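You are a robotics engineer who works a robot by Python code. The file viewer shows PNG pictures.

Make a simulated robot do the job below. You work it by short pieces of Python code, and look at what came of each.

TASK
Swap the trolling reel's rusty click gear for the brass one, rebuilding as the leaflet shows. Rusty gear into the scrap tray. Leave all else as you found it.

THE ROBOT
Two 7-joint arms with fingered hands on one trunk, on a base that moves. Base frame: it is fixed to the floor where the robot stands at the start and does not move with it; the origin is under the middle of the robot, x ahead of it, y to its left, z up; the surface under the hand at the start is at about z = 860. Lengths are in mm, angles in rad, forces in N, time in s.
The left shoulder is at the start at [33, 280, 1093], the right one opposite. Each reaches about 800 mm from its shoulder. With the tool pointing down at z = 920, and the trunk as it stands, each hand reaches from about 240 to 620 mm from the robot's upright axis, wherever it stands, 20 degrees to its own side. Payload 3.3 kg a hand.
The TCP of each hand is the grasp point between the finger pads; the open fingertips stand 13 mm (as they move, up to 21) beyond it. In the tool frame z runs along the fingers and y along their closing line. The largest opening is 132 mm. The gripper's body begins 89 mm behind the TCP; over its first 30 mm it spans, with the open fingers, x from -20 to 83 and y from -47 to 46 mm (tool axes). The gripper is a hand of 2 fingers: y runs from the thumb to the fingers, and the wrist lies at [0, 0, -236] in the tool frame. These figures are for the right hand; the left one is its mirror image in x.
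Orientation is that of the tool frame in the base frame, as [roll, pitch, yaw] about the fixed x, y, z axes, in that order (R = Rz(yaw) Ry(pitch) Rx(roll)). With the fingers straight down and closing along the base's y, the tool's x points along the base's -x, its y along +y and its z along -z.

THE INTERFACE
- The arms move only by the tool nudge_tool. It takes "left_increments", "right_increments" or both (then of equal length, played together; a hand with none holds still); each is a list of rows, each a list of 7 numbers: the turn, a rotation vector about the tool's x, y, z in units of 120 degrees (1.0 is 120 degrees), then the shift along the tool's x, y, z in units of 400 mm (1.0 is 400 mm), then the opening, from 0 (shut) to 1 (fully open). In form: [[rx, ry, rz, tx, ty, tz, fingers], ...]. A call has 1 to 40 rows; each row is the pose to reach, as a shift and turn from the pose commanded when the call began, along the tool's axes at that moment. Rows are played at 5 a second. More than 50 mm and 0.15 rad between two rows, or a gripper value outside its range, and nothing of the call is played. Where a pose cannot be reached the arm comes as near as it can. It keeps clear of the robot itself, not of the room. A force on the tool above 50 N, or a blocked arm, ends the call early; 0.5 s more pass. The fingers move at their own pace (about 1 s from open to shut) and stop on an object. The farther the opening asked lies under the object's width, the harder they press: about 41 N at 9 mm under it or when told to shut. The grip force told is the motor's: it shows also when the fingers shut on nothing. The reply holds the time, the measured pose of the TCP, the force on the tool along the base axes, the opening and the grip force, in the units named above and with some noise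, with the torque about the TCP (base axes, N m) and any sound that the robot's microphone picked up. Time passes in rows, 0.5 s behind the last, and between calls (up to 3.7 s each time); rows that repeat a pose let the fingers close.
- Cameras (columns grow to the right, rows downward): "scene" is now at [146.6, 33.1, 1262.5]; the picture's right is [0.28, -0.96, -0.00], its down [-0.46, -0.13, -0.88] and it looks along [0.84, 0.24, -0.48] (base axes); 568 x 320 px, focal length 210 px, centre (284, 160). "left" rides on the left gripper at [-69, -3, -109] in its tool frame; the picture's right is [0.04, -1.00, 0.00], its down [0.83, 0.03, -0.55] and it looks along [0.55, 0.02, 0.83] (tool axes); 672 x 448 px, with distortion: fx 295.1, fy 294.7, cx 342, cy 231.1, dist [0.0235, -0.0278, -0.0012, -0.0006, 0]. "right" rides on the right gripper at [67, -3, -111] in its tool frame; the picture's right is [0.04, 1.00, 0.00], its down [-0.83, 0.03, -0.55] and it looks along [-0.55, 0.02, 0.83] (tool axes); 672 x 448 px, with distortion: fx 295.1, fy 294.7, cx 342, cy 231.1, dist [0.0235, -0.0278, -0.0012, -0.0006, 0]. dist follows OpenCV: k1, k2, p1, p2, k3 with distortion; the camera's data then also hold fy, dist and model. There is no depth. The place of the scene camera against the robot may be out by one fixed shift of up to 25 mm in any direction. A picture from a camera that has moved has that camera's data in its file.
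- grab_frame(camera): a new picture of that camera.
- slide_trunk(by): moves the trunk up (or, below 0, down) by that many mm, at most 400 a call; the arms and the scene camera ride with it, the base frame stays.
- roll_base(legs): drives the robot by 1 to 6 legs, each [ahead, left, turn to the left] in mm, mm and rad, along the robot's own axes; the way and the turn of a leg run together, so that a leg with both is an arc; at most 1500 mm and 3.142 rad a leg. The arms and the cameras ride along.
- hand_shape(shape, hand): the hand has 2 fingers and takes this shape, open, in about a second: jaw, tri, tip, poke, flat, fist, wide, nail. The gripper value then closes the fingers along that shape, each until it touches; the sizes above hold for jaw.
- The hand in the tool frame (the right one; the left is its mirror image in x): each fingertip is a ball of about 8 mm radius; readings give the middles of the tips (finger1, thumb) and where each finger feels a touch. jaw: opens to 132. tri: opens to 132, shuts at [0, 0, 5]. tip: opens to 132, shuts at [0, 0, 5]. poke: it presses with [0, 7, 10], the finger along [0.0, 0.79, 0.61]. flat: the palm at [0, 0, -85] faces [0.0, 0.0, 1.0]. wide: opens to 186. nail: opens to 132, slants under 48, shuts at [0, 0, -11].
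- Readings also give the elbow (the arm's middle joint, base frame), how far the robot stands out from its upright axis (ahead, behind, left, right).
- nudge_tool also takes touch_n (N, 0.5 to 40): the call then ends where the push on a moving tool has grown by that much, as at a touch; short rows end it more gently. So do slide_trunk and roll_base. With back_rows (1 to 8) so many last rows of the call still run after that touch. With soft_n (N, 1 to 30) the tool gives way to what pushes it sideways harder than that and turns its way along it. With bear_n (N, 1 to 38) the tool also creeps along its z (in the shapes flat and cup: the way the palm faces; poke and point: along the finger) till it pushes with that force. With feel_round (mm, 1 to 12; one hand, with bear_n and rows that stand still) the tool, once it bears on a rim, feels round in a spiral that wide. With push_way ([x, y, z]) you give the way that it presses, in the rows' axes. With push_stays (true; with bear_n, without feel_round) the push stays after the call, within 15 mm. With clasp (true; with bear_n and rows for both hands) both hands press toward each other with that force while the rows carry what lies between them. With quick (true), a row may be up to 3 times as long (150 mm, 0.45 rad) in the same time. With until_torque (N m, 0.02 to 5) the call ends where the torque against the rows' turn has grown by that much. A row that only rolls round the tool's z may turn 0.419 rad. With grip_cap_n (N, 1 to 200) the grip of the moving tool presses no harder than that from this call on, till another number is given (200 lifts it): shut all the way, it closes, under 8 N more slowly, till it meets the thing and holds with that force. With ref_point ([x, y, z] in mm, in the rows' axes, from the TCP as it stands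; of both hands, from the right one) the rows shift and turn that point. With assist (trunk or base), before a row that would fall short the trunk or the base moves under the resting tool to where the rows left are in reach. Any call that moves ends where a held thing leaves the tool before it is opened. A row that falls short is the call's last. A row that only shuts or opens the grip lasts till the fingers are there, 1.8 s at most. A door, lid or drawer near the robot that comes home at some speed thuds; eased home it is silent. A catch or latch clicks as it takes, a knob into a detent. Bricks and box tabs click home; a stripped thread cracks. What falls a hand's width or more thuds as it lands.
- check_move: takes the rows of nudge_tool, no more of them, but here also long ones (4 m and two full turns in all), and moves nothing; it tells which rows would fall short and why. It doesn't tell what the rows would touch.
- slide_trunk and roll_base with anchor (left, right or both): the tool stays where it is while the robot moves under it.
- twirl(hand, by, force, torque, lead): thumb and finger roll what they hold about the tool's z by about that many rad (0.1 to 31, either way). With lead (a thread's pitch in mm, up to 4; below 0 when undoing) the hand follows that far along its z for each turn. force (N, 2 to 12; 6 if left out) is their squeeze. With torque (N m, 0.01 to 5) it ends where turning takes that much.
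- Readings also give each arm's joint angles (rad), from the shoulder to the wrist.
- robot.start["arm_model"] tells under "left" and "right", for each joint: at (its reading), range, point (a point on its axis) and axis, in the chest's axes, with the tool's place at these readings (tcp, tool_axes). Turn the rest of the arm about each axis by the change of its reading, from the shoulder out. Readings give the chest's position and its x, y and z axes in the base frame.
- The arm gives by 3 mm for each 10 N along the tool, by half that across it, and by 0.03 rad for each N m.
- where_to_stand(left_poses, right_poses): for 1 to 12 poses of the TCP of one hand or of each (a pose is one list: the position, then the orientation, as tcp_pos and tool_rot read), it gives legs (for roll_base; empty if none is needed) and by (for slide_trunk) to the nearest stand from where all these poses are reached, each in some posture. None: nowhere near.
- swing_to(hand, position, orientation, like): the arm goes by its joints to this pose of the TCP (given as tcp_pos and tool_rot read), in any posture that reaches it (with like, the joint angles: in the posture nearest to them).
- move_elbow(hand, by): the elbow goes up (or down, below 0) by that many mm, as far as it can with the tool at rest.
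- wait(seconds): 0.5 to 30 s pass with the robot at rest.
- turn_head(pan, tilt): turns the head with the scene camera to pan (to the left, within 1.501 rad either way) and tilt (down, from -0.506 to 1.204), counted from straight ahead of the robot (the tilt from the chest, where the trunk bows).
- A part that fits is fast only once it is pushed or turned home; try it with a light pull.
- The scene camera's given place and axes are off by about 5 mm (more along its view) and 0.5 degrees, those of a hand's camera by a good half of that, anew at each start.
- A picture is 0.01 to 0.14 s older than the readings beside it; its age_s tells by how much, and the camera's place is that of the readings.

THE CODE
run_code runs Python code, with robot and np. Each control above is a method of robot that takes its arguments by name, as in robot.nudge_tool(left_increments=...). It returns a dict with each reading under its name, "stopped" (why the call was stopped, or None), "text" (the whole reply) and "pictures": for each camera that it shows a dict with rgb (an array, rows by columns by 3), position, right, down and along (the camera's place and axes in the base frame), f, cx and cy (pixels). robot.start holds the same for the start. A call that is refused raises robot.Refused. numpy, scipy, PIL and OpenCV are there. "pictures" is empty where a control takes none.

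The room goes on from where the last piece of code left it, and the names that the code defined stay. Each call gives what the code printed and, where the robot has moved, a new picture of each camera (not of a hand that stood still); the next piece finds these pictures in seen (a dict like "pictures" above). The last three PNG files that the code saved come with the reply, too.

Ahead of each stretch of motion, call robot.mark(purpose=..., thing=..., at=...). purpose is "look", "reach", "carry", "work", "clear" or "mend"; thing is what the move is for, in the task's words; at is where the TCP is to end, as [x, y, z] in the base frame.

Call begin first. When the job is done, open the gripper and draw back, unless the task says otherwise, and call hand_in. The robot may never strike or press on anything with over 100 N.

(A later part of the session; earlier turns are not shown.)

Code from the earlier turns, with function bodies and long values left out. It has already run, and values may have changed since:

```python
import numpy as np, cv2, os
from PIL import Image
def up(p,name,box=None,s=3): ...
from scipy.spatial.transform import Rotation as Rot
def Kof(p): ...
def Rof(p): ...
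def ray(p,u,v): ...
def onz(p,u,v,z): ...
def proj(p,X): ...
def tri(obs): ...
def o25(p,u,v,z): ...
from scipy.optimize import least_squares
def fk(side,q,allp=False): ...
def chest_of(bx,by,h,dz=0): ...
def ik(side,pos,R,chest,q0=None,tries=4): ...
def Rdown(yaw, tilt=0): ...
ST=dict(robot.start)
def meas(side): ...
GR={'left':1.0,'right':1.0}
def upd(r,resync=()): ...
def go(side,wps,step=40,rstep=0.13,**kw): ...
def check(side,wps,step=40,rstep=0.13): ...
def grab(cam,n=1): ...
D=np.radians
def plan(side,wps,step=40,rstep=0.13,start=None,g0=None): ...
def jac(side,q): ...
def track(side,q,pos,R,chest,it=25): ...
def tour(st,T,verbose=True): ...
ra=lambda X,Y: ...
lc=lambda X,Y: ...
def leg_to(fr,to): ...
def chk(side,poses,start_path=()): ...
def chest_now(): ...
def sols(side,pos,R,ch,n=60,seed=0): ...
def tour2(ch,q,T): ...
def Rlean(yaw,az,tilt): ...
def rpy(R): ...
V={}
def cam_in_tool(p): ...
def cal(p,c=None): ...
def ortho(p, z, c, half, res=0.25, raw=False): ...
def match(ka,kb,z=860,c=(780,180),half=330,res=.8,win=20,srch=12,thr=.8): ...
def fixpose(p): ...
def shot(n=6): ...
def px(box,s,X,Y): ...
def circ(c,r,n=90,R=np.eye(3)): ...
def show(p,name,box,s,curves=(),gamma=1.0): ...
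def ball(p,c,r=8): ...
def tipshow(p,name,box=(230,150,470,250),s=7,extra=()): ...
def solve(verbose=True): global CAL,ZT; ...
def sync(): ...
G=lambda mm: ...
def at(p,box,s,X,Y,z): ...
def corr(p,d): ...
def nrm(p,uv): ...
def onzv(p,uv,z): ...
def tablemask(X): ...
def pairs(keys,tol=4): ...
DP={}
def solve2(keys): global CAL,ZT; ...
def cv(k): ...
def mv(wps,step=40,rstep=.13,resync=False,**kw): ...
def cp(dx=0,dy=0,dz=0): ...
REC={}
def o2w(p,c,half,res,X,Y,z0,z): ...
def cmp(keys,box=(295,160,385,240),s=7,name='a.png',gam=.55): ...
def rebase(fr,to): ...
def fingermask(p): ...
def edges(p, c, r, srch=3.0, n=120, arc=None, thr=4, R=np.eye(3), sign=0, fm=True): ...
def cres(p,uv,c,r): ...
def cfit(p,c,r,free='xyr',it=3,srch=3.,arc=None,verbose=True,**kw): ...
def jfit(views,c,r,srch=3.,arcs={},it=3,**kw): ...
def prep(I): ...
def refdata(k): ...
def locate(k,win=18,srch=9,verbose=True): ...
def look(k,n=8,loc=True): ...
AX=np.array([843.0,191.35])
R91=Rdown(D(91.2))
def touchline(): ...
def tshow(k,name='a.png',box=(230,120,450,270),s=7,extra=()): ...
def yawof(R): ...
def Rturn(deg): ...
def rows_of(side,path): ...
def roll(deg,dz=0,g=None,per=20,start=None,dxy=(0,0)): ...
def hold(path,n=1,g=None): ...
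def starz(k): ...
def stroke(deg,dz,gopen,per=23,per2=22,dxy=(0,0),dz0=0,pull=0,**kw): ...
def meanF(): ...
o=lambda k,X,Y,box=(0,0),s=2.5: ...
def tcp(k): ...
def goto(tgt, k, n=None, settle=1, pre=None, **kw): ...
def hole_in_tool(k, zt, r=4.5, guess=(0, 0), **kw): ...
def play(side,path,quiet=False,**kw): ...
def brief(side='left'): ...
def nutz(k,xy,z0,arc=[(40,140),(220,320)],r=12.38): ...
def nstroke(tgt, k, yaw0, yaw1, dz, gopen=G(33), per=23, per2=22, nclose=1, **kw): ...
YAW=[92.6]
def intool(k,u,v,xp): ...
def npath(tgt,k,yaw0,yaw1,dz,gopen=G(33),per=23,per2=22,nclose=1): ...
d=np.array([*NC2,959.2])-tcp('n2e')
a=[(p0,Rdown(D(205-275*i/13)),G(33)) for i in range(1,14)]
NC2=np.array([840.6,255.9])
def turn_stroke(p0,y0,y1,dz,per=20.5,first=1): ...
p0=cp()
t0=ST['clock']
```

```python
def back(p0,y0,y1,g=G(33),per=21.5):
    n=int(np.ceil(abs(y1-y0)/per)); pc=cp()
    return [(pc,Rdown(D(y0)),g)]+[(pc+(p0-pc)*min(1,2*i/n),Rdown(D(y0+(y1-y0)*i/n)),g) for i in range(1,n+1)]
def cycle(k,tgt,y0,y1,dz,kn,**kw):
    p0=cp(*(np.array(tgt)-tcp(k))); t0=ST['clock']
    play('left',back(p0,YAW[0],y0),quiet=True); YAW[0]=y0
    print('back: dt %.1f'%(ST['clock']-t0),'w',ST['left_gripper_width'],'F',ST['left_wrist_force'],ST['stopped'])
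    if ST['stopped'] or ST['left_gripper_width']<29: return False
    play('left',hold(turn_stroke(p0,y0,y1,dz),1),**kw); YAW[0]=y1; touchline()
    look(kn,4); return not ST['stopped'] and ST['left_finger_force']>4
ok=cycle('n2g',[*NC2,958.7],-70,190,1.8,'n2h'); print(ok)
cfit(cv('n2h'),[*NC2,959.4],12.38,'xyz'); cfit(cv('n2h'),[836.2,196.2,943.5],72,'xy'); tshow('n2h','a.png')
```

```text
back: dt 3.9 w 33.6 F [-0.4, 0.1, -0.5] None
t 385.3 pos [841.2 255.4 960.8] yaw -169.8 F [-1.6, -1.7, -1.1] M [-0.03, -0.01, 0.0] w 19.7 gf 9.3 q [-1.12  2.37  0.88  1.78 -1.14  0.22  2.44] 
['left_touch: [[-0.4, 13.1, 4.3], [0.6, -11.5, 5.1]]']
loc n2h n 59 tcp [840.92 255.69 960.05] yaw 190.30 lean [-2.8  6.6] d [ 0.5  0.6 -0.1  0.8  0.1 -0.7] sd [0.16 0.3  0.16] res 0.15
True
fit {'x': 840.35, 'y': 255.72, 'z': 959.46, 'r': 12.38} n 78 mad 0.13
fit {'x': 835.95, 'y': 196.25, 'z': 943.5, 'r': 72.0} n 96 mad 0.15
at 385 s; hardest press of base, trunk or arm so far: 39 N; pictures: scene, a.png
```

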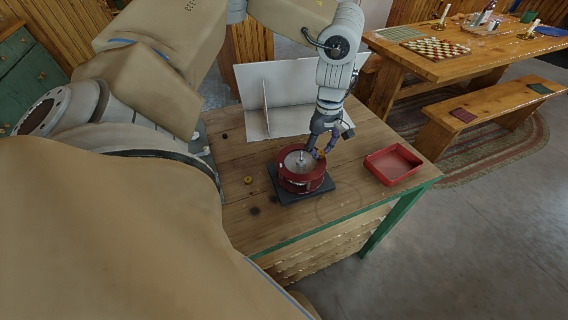

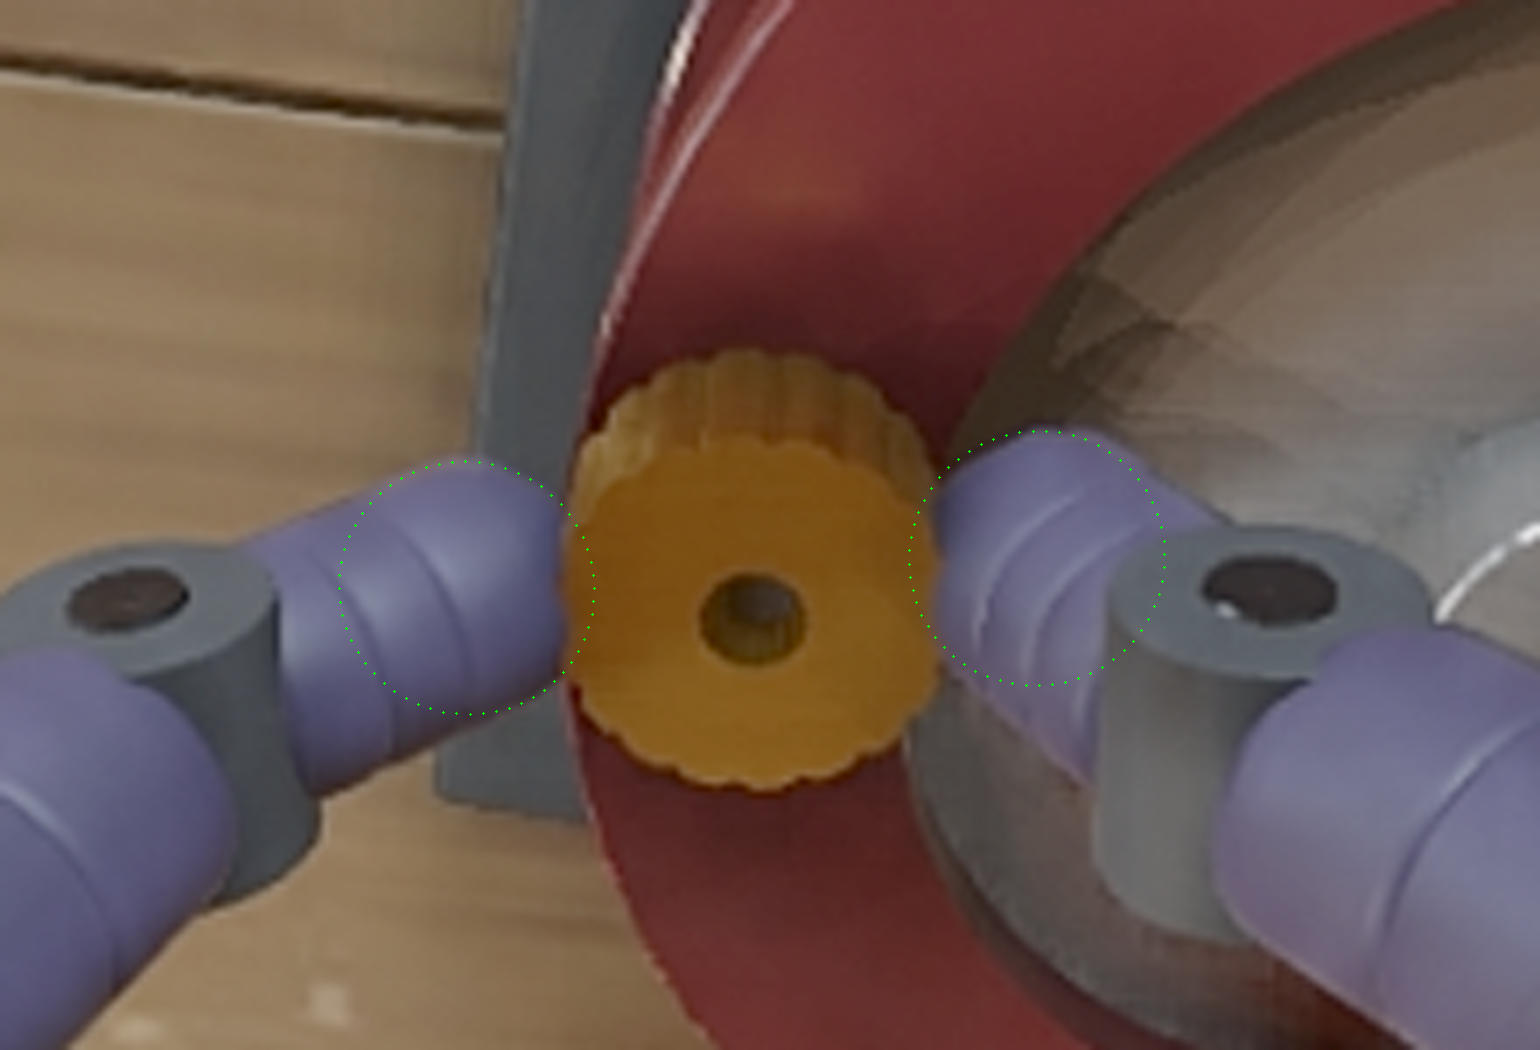

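```python
ok=cycle('n2h',[840.5,255.8,959.3],-70,190,3.0,'n2i'); print(ok)
cfit(cv('n2i'),[*NC2,961],12.38,'xyz'); cfit(cv('n2i'),[836.2,196.2,943.5],72,'xy'); tshow('n2i','a.png')
```

```text
back: dt 3.9 w 32.0 F [-0.1, 0.6, -0.1] None
t 393.2 pos [841.4 254.1 960.4] yaw -169.6 F [0.9, -1.6, -1.4] M [0.0, 0.02, -0.04] w 17.9 gf 9.2 q [-1.09  2.38  0.83  1.78 -1.1   0.25  2.45] 
['left_touch: [[-0.8, 12.1, 5.3], [1.6, -11.7, 5.2]]']
loc n2i n 60 tcp [841.08 255.93 961.52] yaw 190.23 lean [1.3 4.3] d [ 0.1 -0.7 -0.4  1.  -0.  -1.2] sd [0.16 0.31 0.16] res 0.17
True
fit {'x': 840.32, 'y': 255.71, 'z': 960.18, 'r': 12.38} n 71 mad 0.11
fit {'x': 835.94, 'y': 196.24, 'z': 943.5, 'r': 72.0} n 100 mad 0.15
at 393 s; hardest press of base, trunk or arm so far: 39 N; pictures: scene, a.png
```

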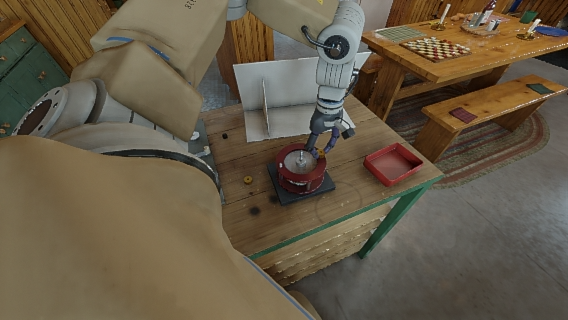

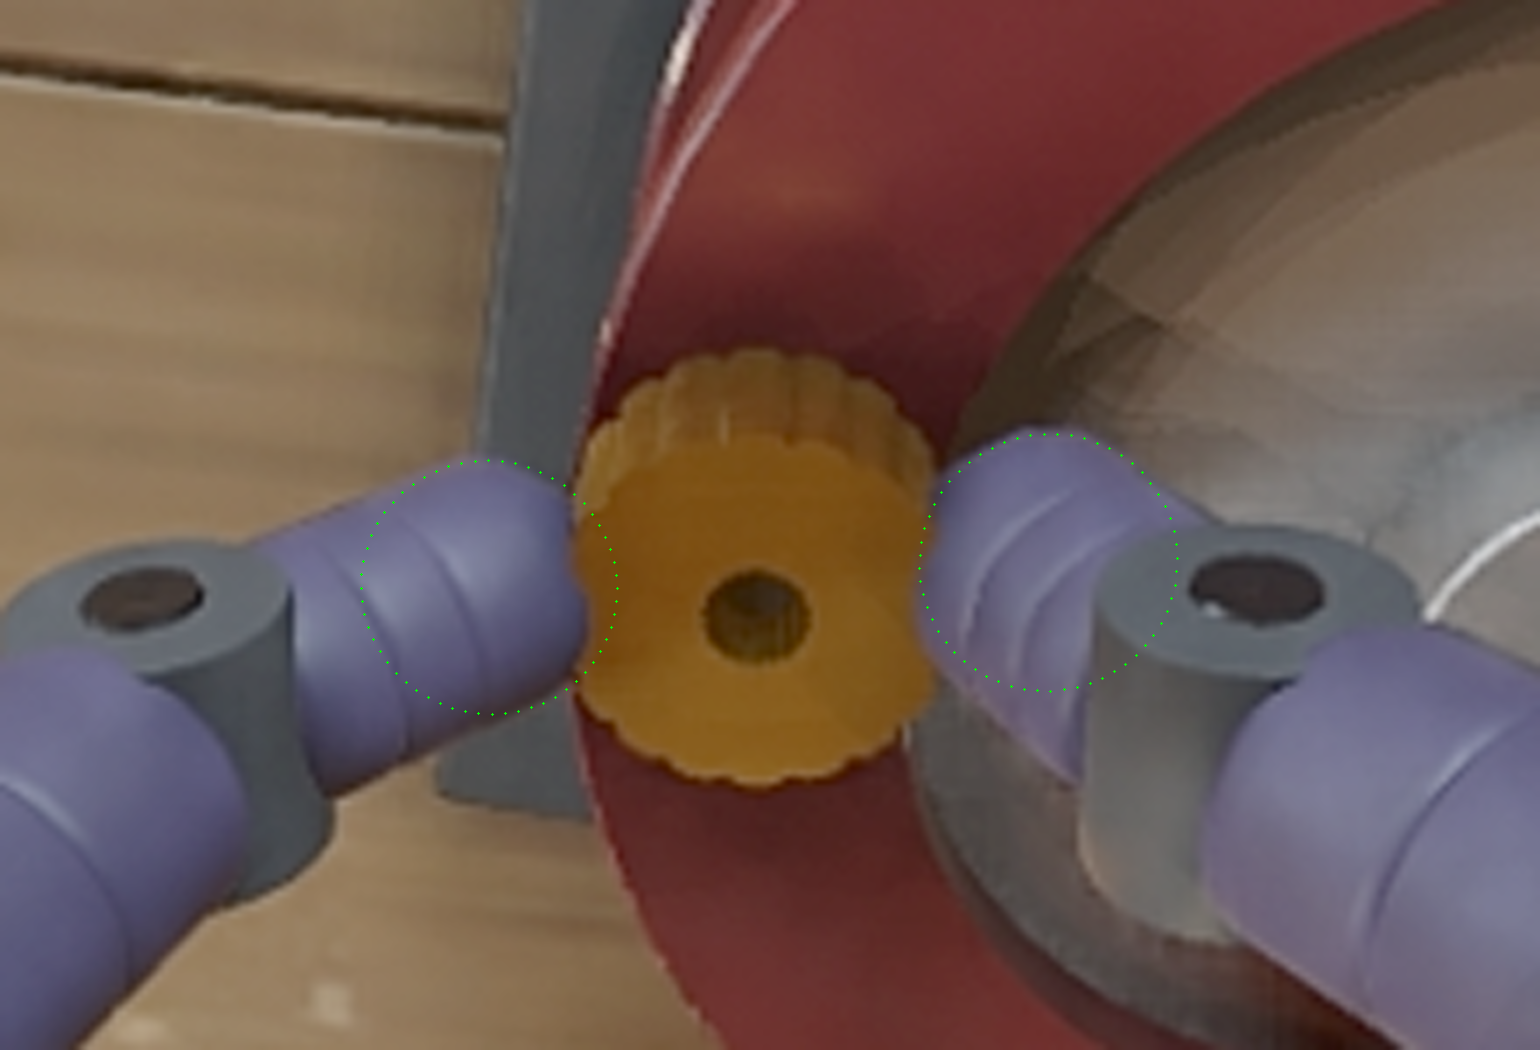

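```python
ok=cycle('n2i',[840.35,255.75,959.8],5,190,3.2,'n2j'); print(ok)
cfit(cv('n2j'),[*NC2,962],12.38,'xyz'); tshow('n2j','a.png')
```

```text
back: dt 3.1 w 33.6 F [-0.5, -0.1, 0.2] None
t 399.8 pos [839.2 255.4 963.6] yaw -169.6 F [-0.5, -0.1, -0.3] M [0.0, -0.02, 0.02] w 19.6 gf 8.5 q [-1.09  2.37  0.85  1.78 -1.13  0.25  2.44] 
['left_touch: [[-1.7, 12.6, 5.5], [1.3, -12.4, 4.4]]']
loc n2j n 60 tcp [840.39 256.35 964.35] yaw 190.40 lean [0.9 4. ] d [ 0.5 -0.3  0.1 -0.7  1.2 -0.1] sd [0.17 0.3  0.16] res 0.15
True
fit {'x': 839.35, 'y': 256.17, 'z': 962.68, 'r': 12.38} n 70 mad 0.11
at 400 s; hardest press of base, trunk or arm so far: 39 N; pictures: scene, a.png
```

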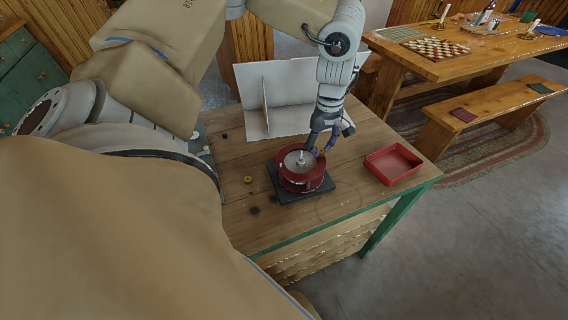

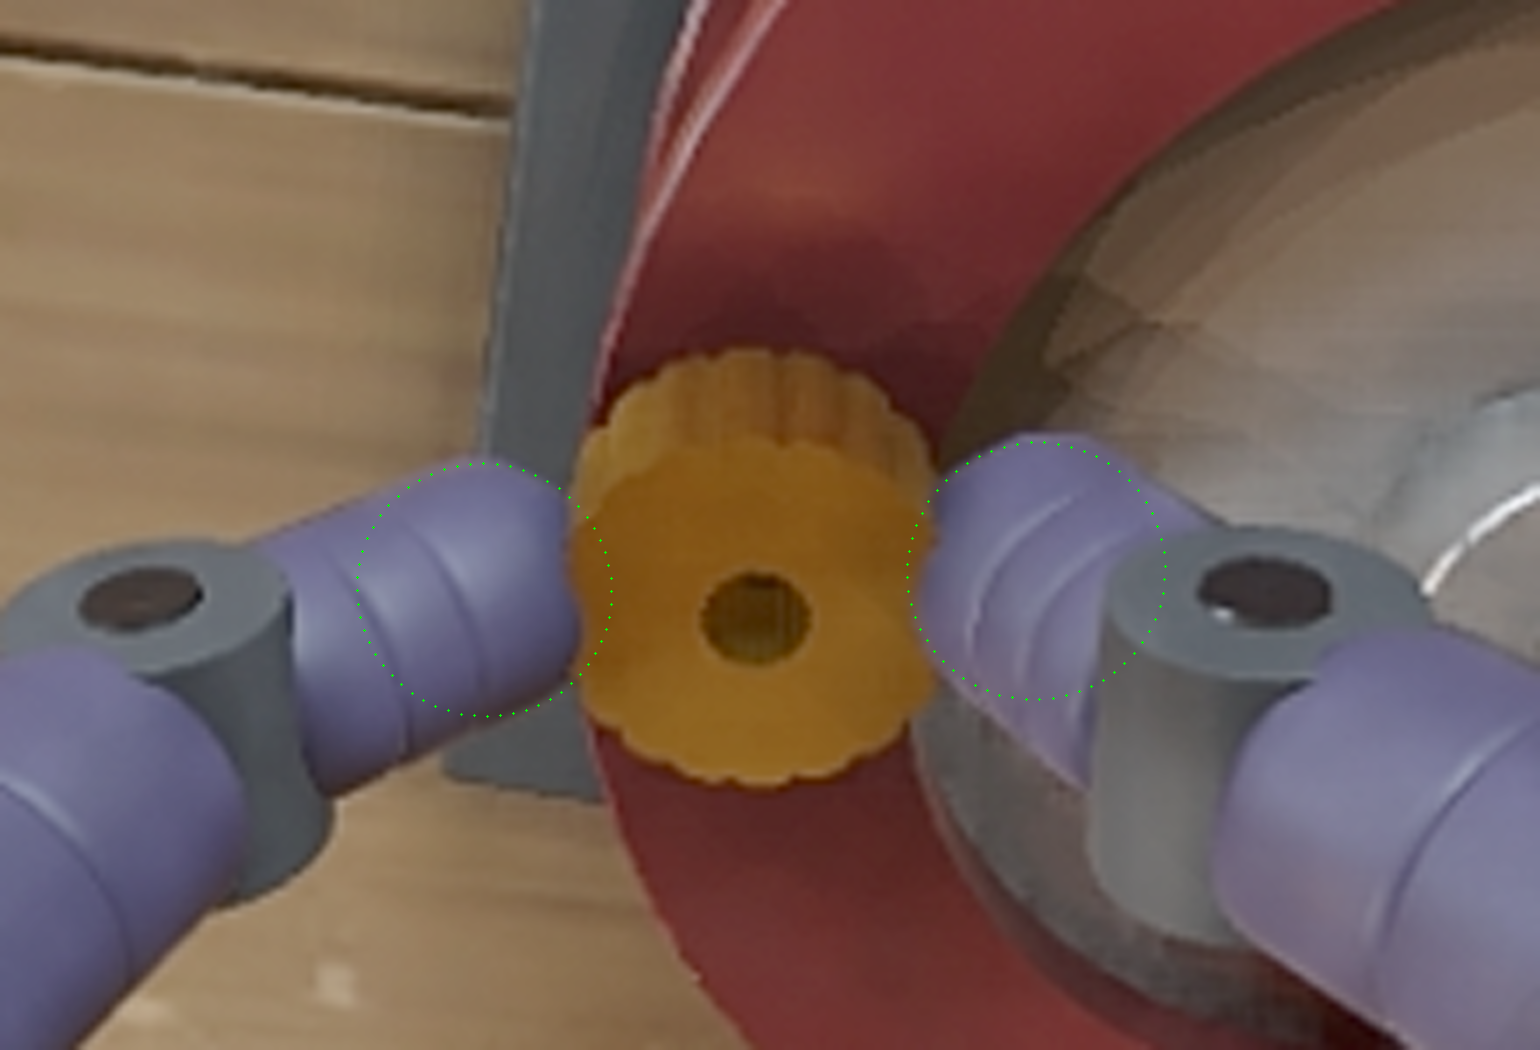

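```python
robot.mark(purpose='carry',thing='knurled nut (far)',at=[730,35,875])
wps=[dict(p=cp(0,0,16),n=3),dict(p=cp(0,0,46),n=1),dict(p=[795,165,1010],R=Rdown(D(150))),dict(p=[750,70,975],R=Rdown(D(115))),dict(p=[731,37,905],R=R91),dict(p=[730,35,882],n=2),dict(n=1)]
t=check('left',wps,rstep=.145)
if t.startswith('every'):
    mv(wps,rstep=.145,grip_cap_n=7); touchline()
    look('n2P',4); tshow('n2P','a.png')
```

```text
every row is in reach
left fingertips at the last pose, as now bent (base frame): [[746.0, 34.0, 877.0], [711.0, 33.0, 878.0]]
t 404.2 pos [727.7  34.1 882.7] yaw 91.3 F [0.2, 0.7, 0.5] M [0.03, 0.01, 0.03] w 20.4 gf 7.2 q [ 0.    1.77 -0.56  2.03 -0.97 -0.06  0.15] 
   cam-tcp [729.04  34.48 882.04] yaw 91.36 lean [ 1.3 -1.3] cmd [730.  35. 882.] tips [[0.3, 17.2, 5.4], [-0.3, -17.6, 4.0]]
['left_touch: [[-1.7, 11.9, 4.4], [1.2, -11.5, 3.7]]']
loc n2P n 56 tcp [727.77  34.54 882.33] yaw 91.33 lean [ 0.4 -1.6] d [-1.3  0.1  0.3 -0.3  0.9 -0.6] sd [0.07 0.05 0.06] res 0.47
at 404 s; hardest press of base, trunk or arm so far: 39 N; pictures: scene, left, a.png
```

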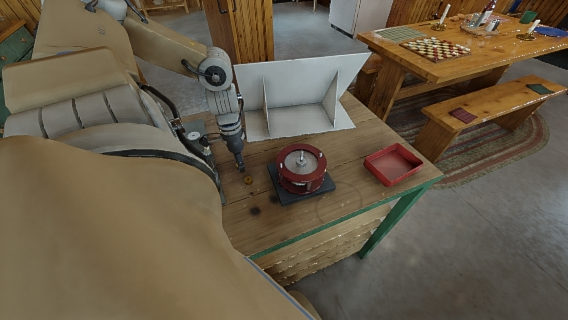

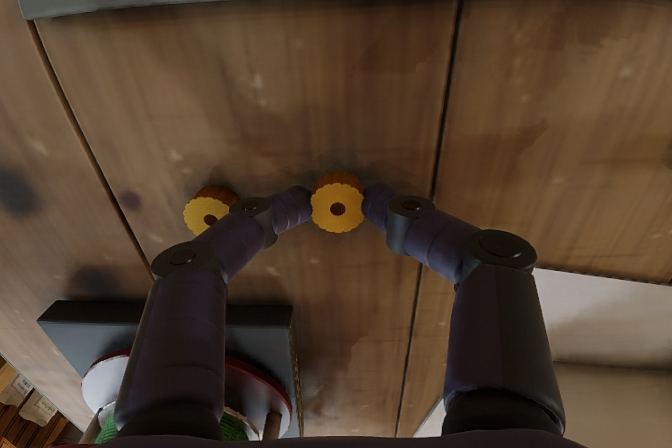

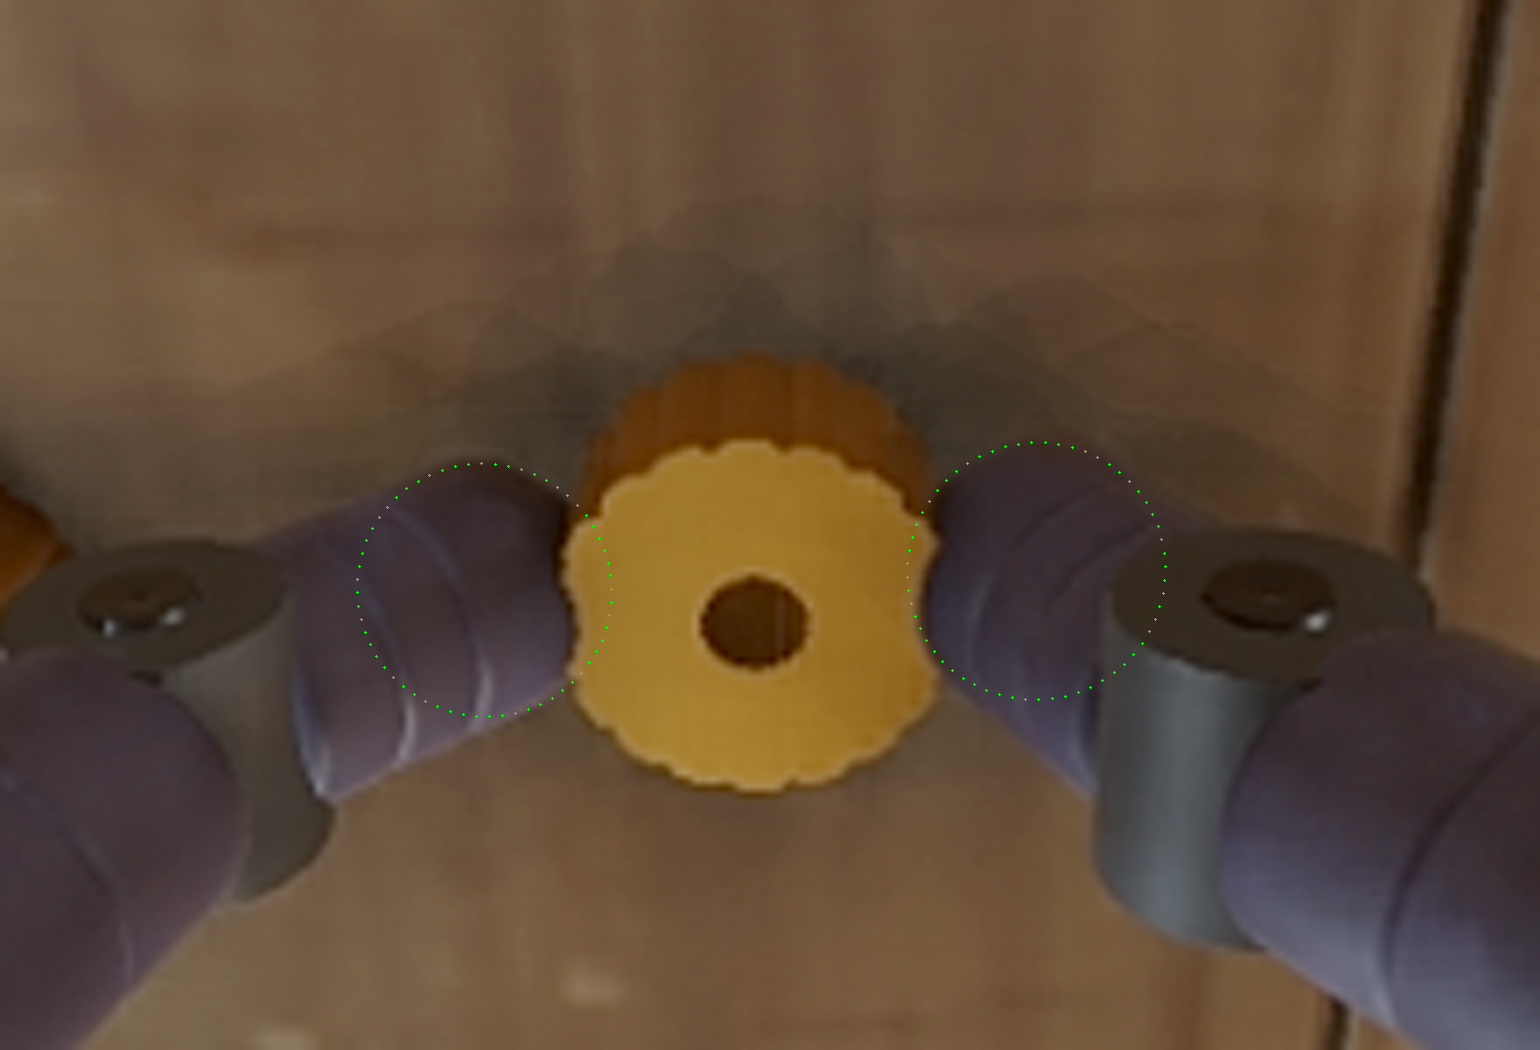

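```python
z0=tcp('n2P')[2]
mv([dict(p=cp(0,0,872.5-z0),step=1.6)],touch_n=2)
look('n2D',4); REC['n2']=dict(park=tcp('n2D').copy(),yaw=91.3)
if ST['stopped'] or tcp('n2D')[2]<874.5:
    robot.mark(purpose='clear',thing='knurled nut (far)',at=[730,38,917])
    mv([dict(g=G(36),n=1),dict(p=cp(0,0,14),n=1),dict(p=cp(0,3,42),n=1)],grip_cap_n=9)
    look('n2U',4)
    c,_,_=cfit(cv('n2U'),[*tcp('n2D')[:2],873.2],12.38,'xyz'); REC['n2']['c']=c
    AX0=AX.copy(); AX=np.array([836.1,196.25]); R86=Rdown(D(86))
    robot.mark(purpose='reach',thing='red ring',at=[*AX,942])
    wps=[dict(p=[765,80,1000],R=R86),dict(p=[815,160,1015]),dict(p=[*AX,1010]),dict(n=1)]
    if check('left',wps).startswith('every'):
        mv(wps,step=45)
        r=robot.hand_shape(shape='wide',hand='left'); upd(r); GR['left']=1.0; brief(); print(ST['left_fingertips'])
        p=look('r0',6)
        cfit(p,[*AX,943.5],72,'xyr'); cfit(p,[*AX,943.5],48,'xyr'); cfit(p,[*AX,985.5],3.2,'xy',srch=2)
        Image.fromarray(V['r0']['rgb']).resize((1344,896),Image.BICUBIC).save('a.png')
```

```text
t 406.2 pos [731.   32.8 873.5] yaw 91.3 F [-0.3, 0.2, -0.8] M [-0.03, -0.01, 0.0] w 21.0 gf 7.0 q [-0.01  1.74 -0.56  2.01 -0.97 -0.08  0.14] STOP stopped in row 7 (left hand): the force on the tool changed by as much as was asked; the commanded pose now li
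   cam-tcp [729.79  35.18 874.27] yaw 91.34 lean [0.6 0.5] cmd [730.   35.  873.5] tips [[0.3, 17.2, 5.4], [-0.3, -17.6, 4.0]]
loc n2D n 44 tcp [728.74  34.4  874.47] yaw 91.38 lean [ 1.1 -1.1] d [-1.  -0.8  0.2 -1.6 -0.5  0.7] sd [0.07 0.05 0.07] res 0.40
t 408.1 pos [728.5  37.8 916.9] yaw 91.3 F [-0.5, 0.0, -0.1] M [0.05, -0.01, 0.04] w 35.9 gf 0.0 q [ 0.05  1.86 -0.55  2.09 -0.99  0.02  0.21] 
   cam-tcp [729.3   38.08 916.94] yaw 91.33 lean [-1.2 -1.3] cmd [730.   38.  915.5] tips [[0.2, 25.9, 4.8], [0.3, -26.0, 4.8]]
loc n2U n 104 tcp [728.89  37.77 916.43] yaw 91.40 lean [-0.6 -1.4] d [-0.4 -0.3 -0.5 -0.  -0.6  1.1] sd [0.07 0.05 0.07] res 0.26
fit {'x': 728.0, 'y': 35.11, 'z': 873.48, 'r': 12.38} n 120 mad 0.13
every row is in reach
left fingertips at the last pose, as now bent (base frame): [[861.0, 193.0, 1006.0], [810.0, 197.0, 1006.0]]
t 410.1 pos [ 835.9  192.7 1012.5] yaw 86.1 F [0.6, 0.3, 0.3] M [0.02, -0.01, 0.01] w 35.9 gf 0.0 q [-0.66  2.36  0.44  2.08 -0.95  0.32  0.74] 
   cam-tcp [ 835.07  193.79 1011.47] yaw 86.24 lean [-1.7  2.2] cmd [ 836.1   196.25 1010.  ] tips [[0.2, 25.9, 4.8], [0.3, -26.0, 4.8]]
t 411.0 pos [ 835.   193.3 1011. ] yaw 86.1 F [0.8, -1.1, 0.1] M [0.02, 0.0, 0.0] w 155.1 gf 0.1 q [-0.66  2.36  0.44  2.08 -0.95  0.32  0.74] 
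[[0.6, 101.3, -11.7], [-0.5, -98.1, -11.4]]
loc r0 n 97 tcp [ 834.45  194.05 1011.4 ] yaw 86.20 lean [-2.   2.3] d [ 0.5 -1.4 -0.9 -0.1 -0.2  0.5] sd [0.27 0.22 0.18] res 0.12
fit {'x': 836.37, 'y': 197.4, 'z': 943.5, 'r': 71.9} n 119 mad 0.11
fit {'x': 836.33, 'y': 197.39, 'z': 943.5, 'r': 48.12} n 114 mad 0.07
fit {'x': 837.31, 'y': 196.28, 'z': 985.5, 'r': 3.2} n 79 mad 0.17
at 411 s; hardest press of base, trunk or arm so far: 39 N; pictures: scene, left, a.png
```

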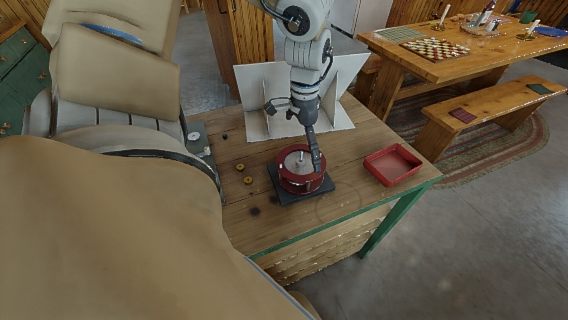

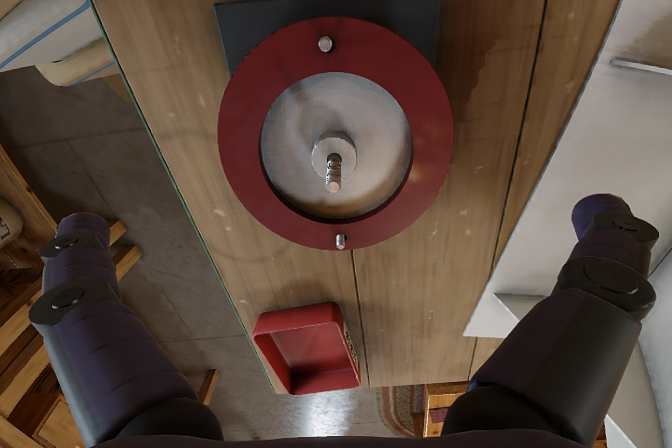

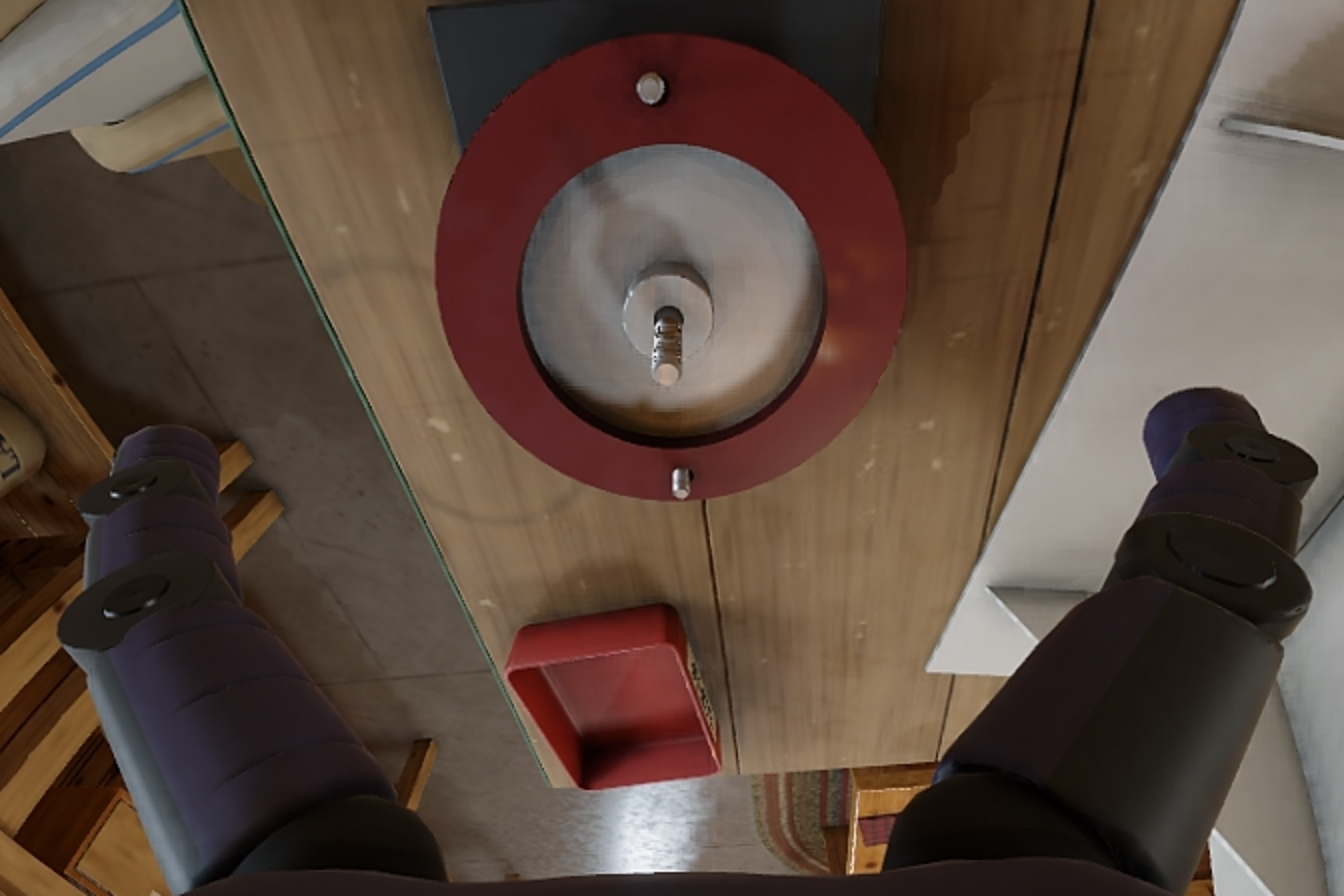

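```python
RC=np.array([836.3,196.9])
d=np.array([*RC,958])-tcp('r0')
mv([dict(p=cp(*d),g=.86,n=3),dict(n=1)])
p=look('r1',6)
cfit(p,[*RC,943.5],72,'xyz'); cfit(p,[*RC,943.5],72,'xy');cfit(p,[*RC,943.5],48,'xy')
jfit({k:cv(k) for k in('r0','r1')},[*RC,943.5],72)
tshow('r1','a.png',box=(60,60,620,380),s=2.5 if False else 2)
```

```text
t 412.4 pos [837.  197.8 956.1] yaw 86.1 F [1.1, 0.6, 0.8] M [-0.02, 0.03, 0.01] w 164.2 gf 0.1 q [-0.85  2.37  0.44  2.04 -0.84  0.19  0.74] 
   cam-tcp [836.81 199.32 956.76] yaw 86.21 lean [-1.7  3.4] cmd [837.95 199.1  956.6 ] tips [[-0.4, 86.7, -3.6], [0.4, -87.9, -3.3]]
Traceback (most recent call last):
  File "code127", line 4, in <module>
    p=look('r1',6)
  File "code69", line 38, in look
    if loc: locate(k)
            ~~~~~~^^^
  File "code69", line 20, in locate
    a,pts=refdata(kr)
          ~~~~~~~^^^^
  File "code69", line 12, in refdata
    RC[k]=(a,[(x,y) for x,y in pts if tablemask([OC[0]-OH+(y+.5)*OR,OC[1]-OH+(x+.5)*OR])])
    ~~^^^
IndexError: only integers, slices (`:`), ellipsis (`...`), numpy.newaxis (`None`) and integer or boolean arrays are valid indices
at 412 s; hardest press of base, trunk or arm so far: 39 N; pictures: scene, left
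```

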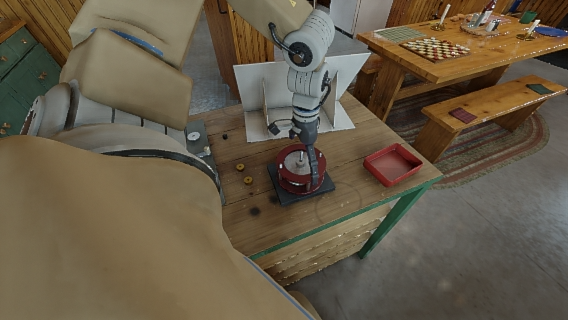

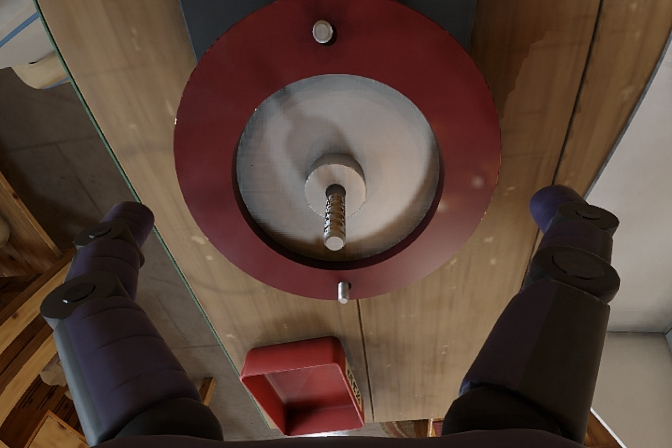

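```python
RGC=RC.copy(); RC={}
p=look('r1',6)
cfit(p,[*RGC,943.5],72,'xyz'); cfit(p,[*RGC,943.5],72,'xy');cfit(p,[*RGC,943.5],48,'xy')
jfit({k:cv(k) for k in('r0','r1')},[*RGC,943.5],72)
# thickness from the inner wall's lower edge
cfit(p,[*RGC,936.5],48,'z',arc=[(30,150)],srch=4)
tshow('r1','a.png',box=(60,20,620,380),s=2)
```

```text
loc r1 n 85 tcp [836.64 198.86 956.42] yaw 86.20 lean [-2.  2.] d [-0.2 -0.5 -0.3 -1.4  0.3 -0.2] sd [0.21 0.16 0.16] res 0.15
fit {'x': 836.37, 'y': 197.44, 'z': 943.37, 'r': 72.0} n 106 mad 0.11
fit {'x': 836.33, 'y': 197.35, 'z': 943.5, 'r': 72.0} n 106 mad 0.10
fit {'x': 836.35, 'y': 197.57, 'z': 943.5, 'r': 48.0} n 115 mad 0.17
jfit [836.36 197.35 943.6   71.86] mad [0.12, 0.12]
fit {'x': 836.3, 'y': 196.9, 'z': 936.44, 'r': 48.0} n 40 mad 0.07
at 412 s; hardest press of base, trunk or arm so far: 39 N; pictures: a.png
```

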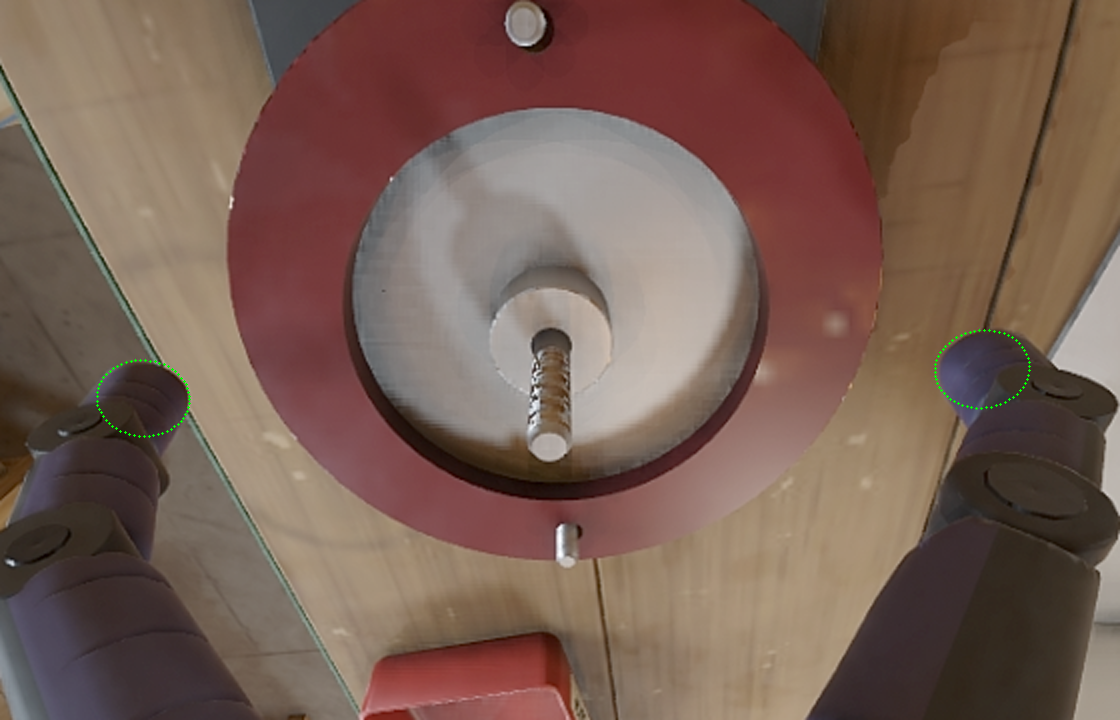

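```python
RGC=np.array([836.35,197.4])
d=np.array([*RGC,940.4])-tcp('r1')
mv([dict(p=cp(*d),g=.82,n=3),dict(n=1)])
p=look('rG',6); cfit(p,[*RGC,943.5],72,'xyz'); cfit(p,[*RGC,943.5],48,'xy')
tshow('rG','a.png',box=(60,0,620,380),s=2)
```

```text
t 413.7 pos [836.5 197.9 940.6] yaw 86.1 F [-0.1, 0.3, -0.3] M [-0.01, -0.03, -0.03] w 148.3 gf 0.1 q [-0.9   2.37  0.44  2.03 -0.82  0.15  0.74] 
   cam-tcp [836.3  197.73 940.83] yaw 86.20 lean [-2.9  1.6] cmd [837.66 197.64 940.57] tips [[0.9, 83.2, 0.2], [-0.3, -85.5, -1.8]]
loc rG n 65 tcp [836.48 197.96 940.58] yaw 86.21 lean [-2.5  1.8] d [ 0.2  0.2 -0.2  0.2 -0.4  0.2] sd [0.22 0.16 0.19] res 0.17
fit {'x': 836.32, 'y': 197.36, 'z': 943.67, 'r': 72.0} n 105 mad 0.09
fit {'x': 836.49, 'y': 198.0, 'z': 943.5, 'r': 48.0} n 89 mad 0.14
at 414 s; hardest press of base, trunk or arm so far: 39 N; pictures: scene, left, a.png
```

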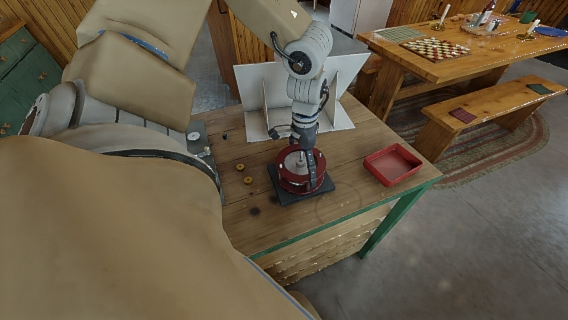

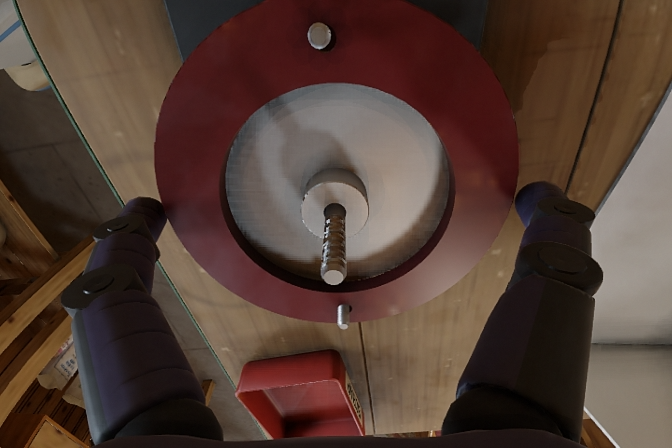

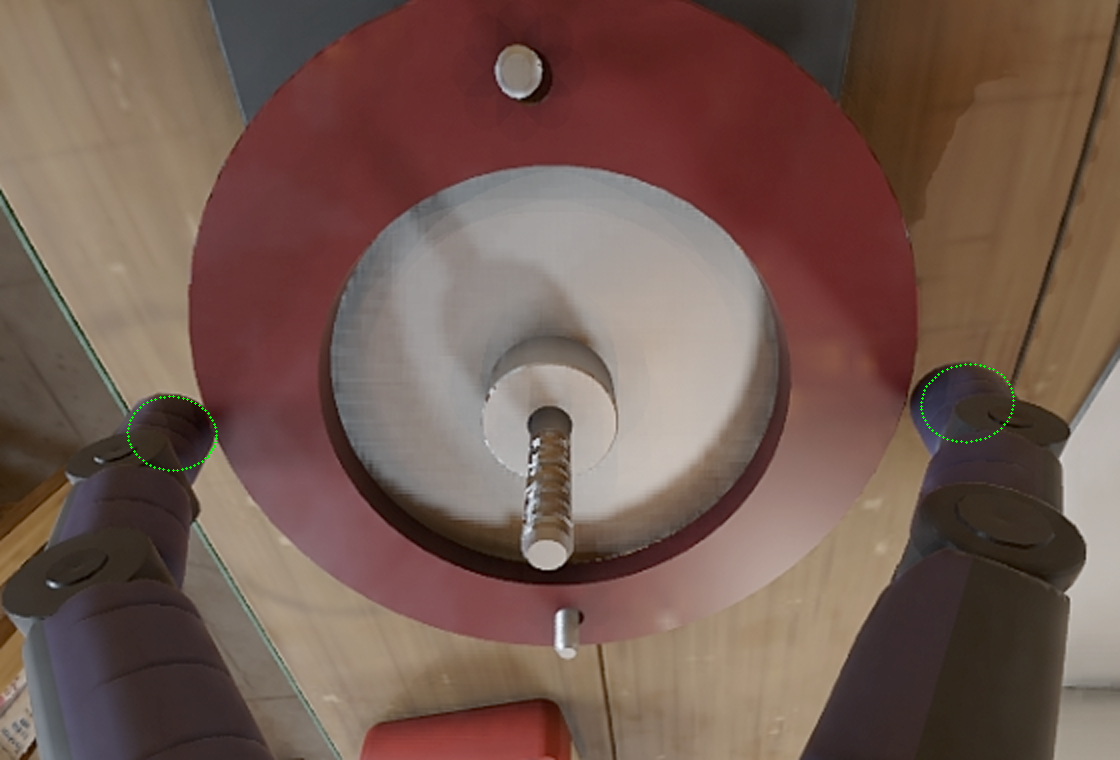

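```python
mv([dict(p=cp(0,-.5,0),n=1),dict(g=0,n=1),dict(n=1)],grip_cap_n=11); touchline()
look('rH',4); REC['ring']=dict(tcp=tcp('rH').copy(),yaw=86.2)
if ST['left_finger_force']>7:
    robot.mark(purpose='carry',thing='red ring',at=[754,-118,881])
    mv([dict(p=cp(0,0,7),n=3),dict(n=1)]); touchline()
    p=look('rL',4); cfit(p,[*RGC,950.5],72,'xyz')
cmp(['rG','rH','rL'],box=(130,0,550,340),s=1.2 if False else 1,name='a.png',gam=.7)
```

```text
t 415.1 pos [838.4 197.6 942. ] yaw 86.0 F [1.6, 0.6, 2.2] M [-0.02, 0.02, -0.07] w 138.7 gf 10.5 q [-0.89  2.37  0.44  2.03 -0.82  0.15  0.74] 
   | left_mean force: [1.4, -0.16, 1.79]
   cam-tcp [837.88 197.06 941.42] yaw 85.97 lean [-3.7  3.1] cmd [837.66 197.14 940.57] tips [[0.0, 76.9, 3.0], [0.0, -79.1, 2.3]]
['left_touch: [[1.2, 70.9, -3.0], [-1.3, -72.6, -2.2]]']
loc rH n 65 tcp [837.26 197.14 941.65] yaw 86.05 lean [-2.6  2.5] d [-0.6  0.1  0.2 -0.6 -1.   1.3] sd [0.24 0.17 0.2 ] res 0.15
t 416.0 pos [837.2 196.3 946.2] yaw 86.0 F [3.3, 0.1, -1.7] M [-0.01, -0.02, -0.05] w 137.8 gf 11.0 q [-0.87  2.37  0.43  2.04 -0.83  0.16  0.74] 
   cam-tcp [837.11 196.44 945.66] yaw 86.03 lean [-0.9  1.9] cmd [837.66 197.14 947.57] tips [[-0.6, 77.7, 3.1], [0.0, -79.1, 2.3]]
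['left_touch: [[1.2, 71.6, -2.4], [-1.5, -72.3, -1.3]]']
loc rL n 62 tcp [836.75 196.46 947.01] yaw 86.03 lean [-1.5  2.2] d [-0.4  0.   1.3  0.2  0.6 -0. ] sd [0.24 0.18 0.21] res 0.15
fit {'x': 836.5, 'y': 196.47, 'z': 949.99, 'r': 72.0} n 50 mad 0.12
at 416 s; hardest press of base, trunk or arm so far: 39 N; pictures: scene, left, a.png
```

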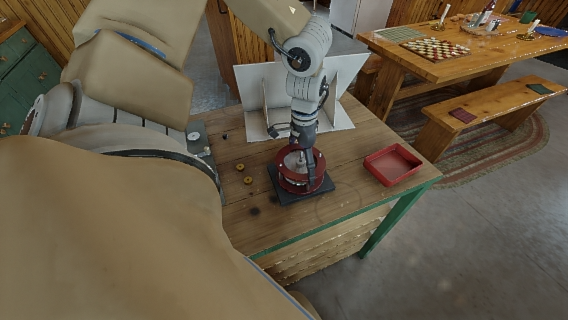

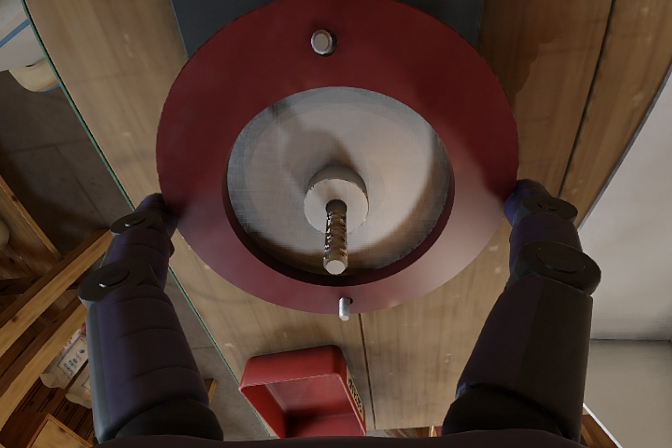

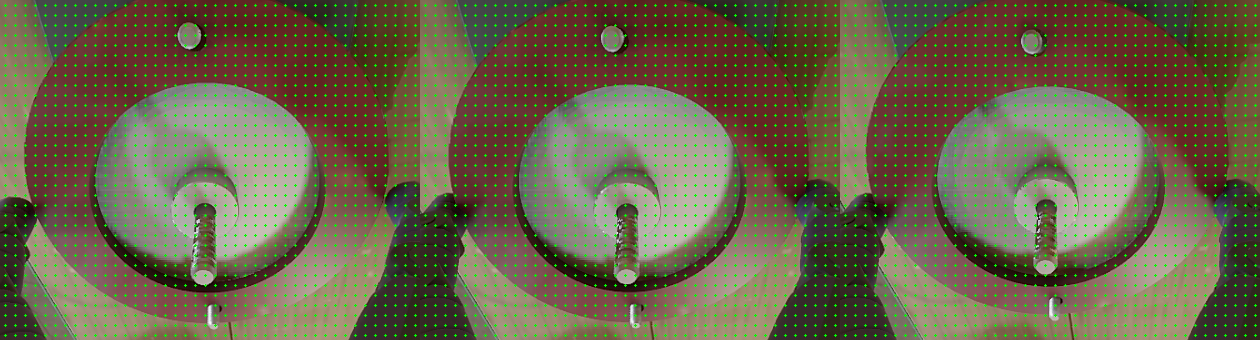

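```python
def ringfit(k,c0,rv0=(0,0),srch=6,it=5,verbose=True,name=None):
    p=cv(k); x=np.r_[c0,rv0].astype(float)
    def res(x,E):
        Rr=Rot.from_rotvec([x[3],x[4],0]).as_matrix(); out=[]
        for r,uv in E:
            a=np.linspace(0,2*np.pi,1440,endpoint=False); P=proj(p,x[:3]+r*np.stack([np.cos(a),np.sin(a),0*a],1)@Rr.T)
            i=np.argmin(((uv[:,None]-P[None])**2).sum(2),1); T=P[(i+1)%1440]-P[i-1]; T/=np.linalg.norm(T,axis=1)[:,None]
            dd=uv-P[i]; out.append(dd[:,0]*T[:,1]-dd[:,1]*T[:,0])
        return np.concatenate(out)
    for i in range(it):
        Rr=Rot.from_rotvec([x[3],x[4],0]).as_matrix(); s_=srch if i<2 else 2
        E=[(71.95,edges(p,x[:3],71.95,s_,R=Rr)),(48.05,edges(p,x[:3],48.05,s_ if i>=1 else 3,R=Rr))]
        if i<2: E=E[:1]
        s=least_squares(res,x,args=(E,),loss='cauchy',f_scale=.4 if i>1 else 2,x_scale=[1,1,1,.02,.02]); x=s.x
    c=corr(V[k],DP.get(k,np.zeros(6)))
    if verbose: print(k,'ring',x[:3].round(2),'tilt deg about x,y',np.degrees(x[3:]).round(2),'in tool',(c['R'].T@(x[:3]-c['tcp'])).round(2),'mad %.2f'%np.median(np.abs(s.fun)),[len(e[1]) for e in E])
    if name:
        Rr=Rot.from_rotvec([x[3],x[4],0]).as_matrix(); a=np.linspace(0,2*np.pi,120,endpoint=False); e=np.stack([np.cos(a),np.sin(a),0*a],1)@Rr.T
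        show(p,name,(110,0,570,360),3,[(x[:3]+71.95*e,(0,255,0)),(x[:3]+48.05*e,(0,255,0))],gamma=.7)
    return x
ringfit('rG',[*RGC,943.5]); ringfit('rH',[*RGC,943.5]); xr=ringfit('rL',[*RGC,949],(-.05,0),name='a.png')
```

```text
rG ring [836.37 197.33 943.92] tilt deg about x,y [-0.04  0.08] in tool [-0.63 -0.08 -3.33] mad 0.24 [104, 115]
rH ring [836.33 197.32 943.85] tilt deg about x,y [-0.01  0.06] in tool [ 0.12 -0.95 -2.19] mad 0.23 [102, 118]
rL ring [836.23 196.67 948.39] tilt deg about x,y [-3.89  0.04] in tool [ 0.18 -0.53 -1.38] mad 0.20 [100, 115]
at 416 s; hardest press of base, trunk or arm so far: 39 N; pictures: a.png
```

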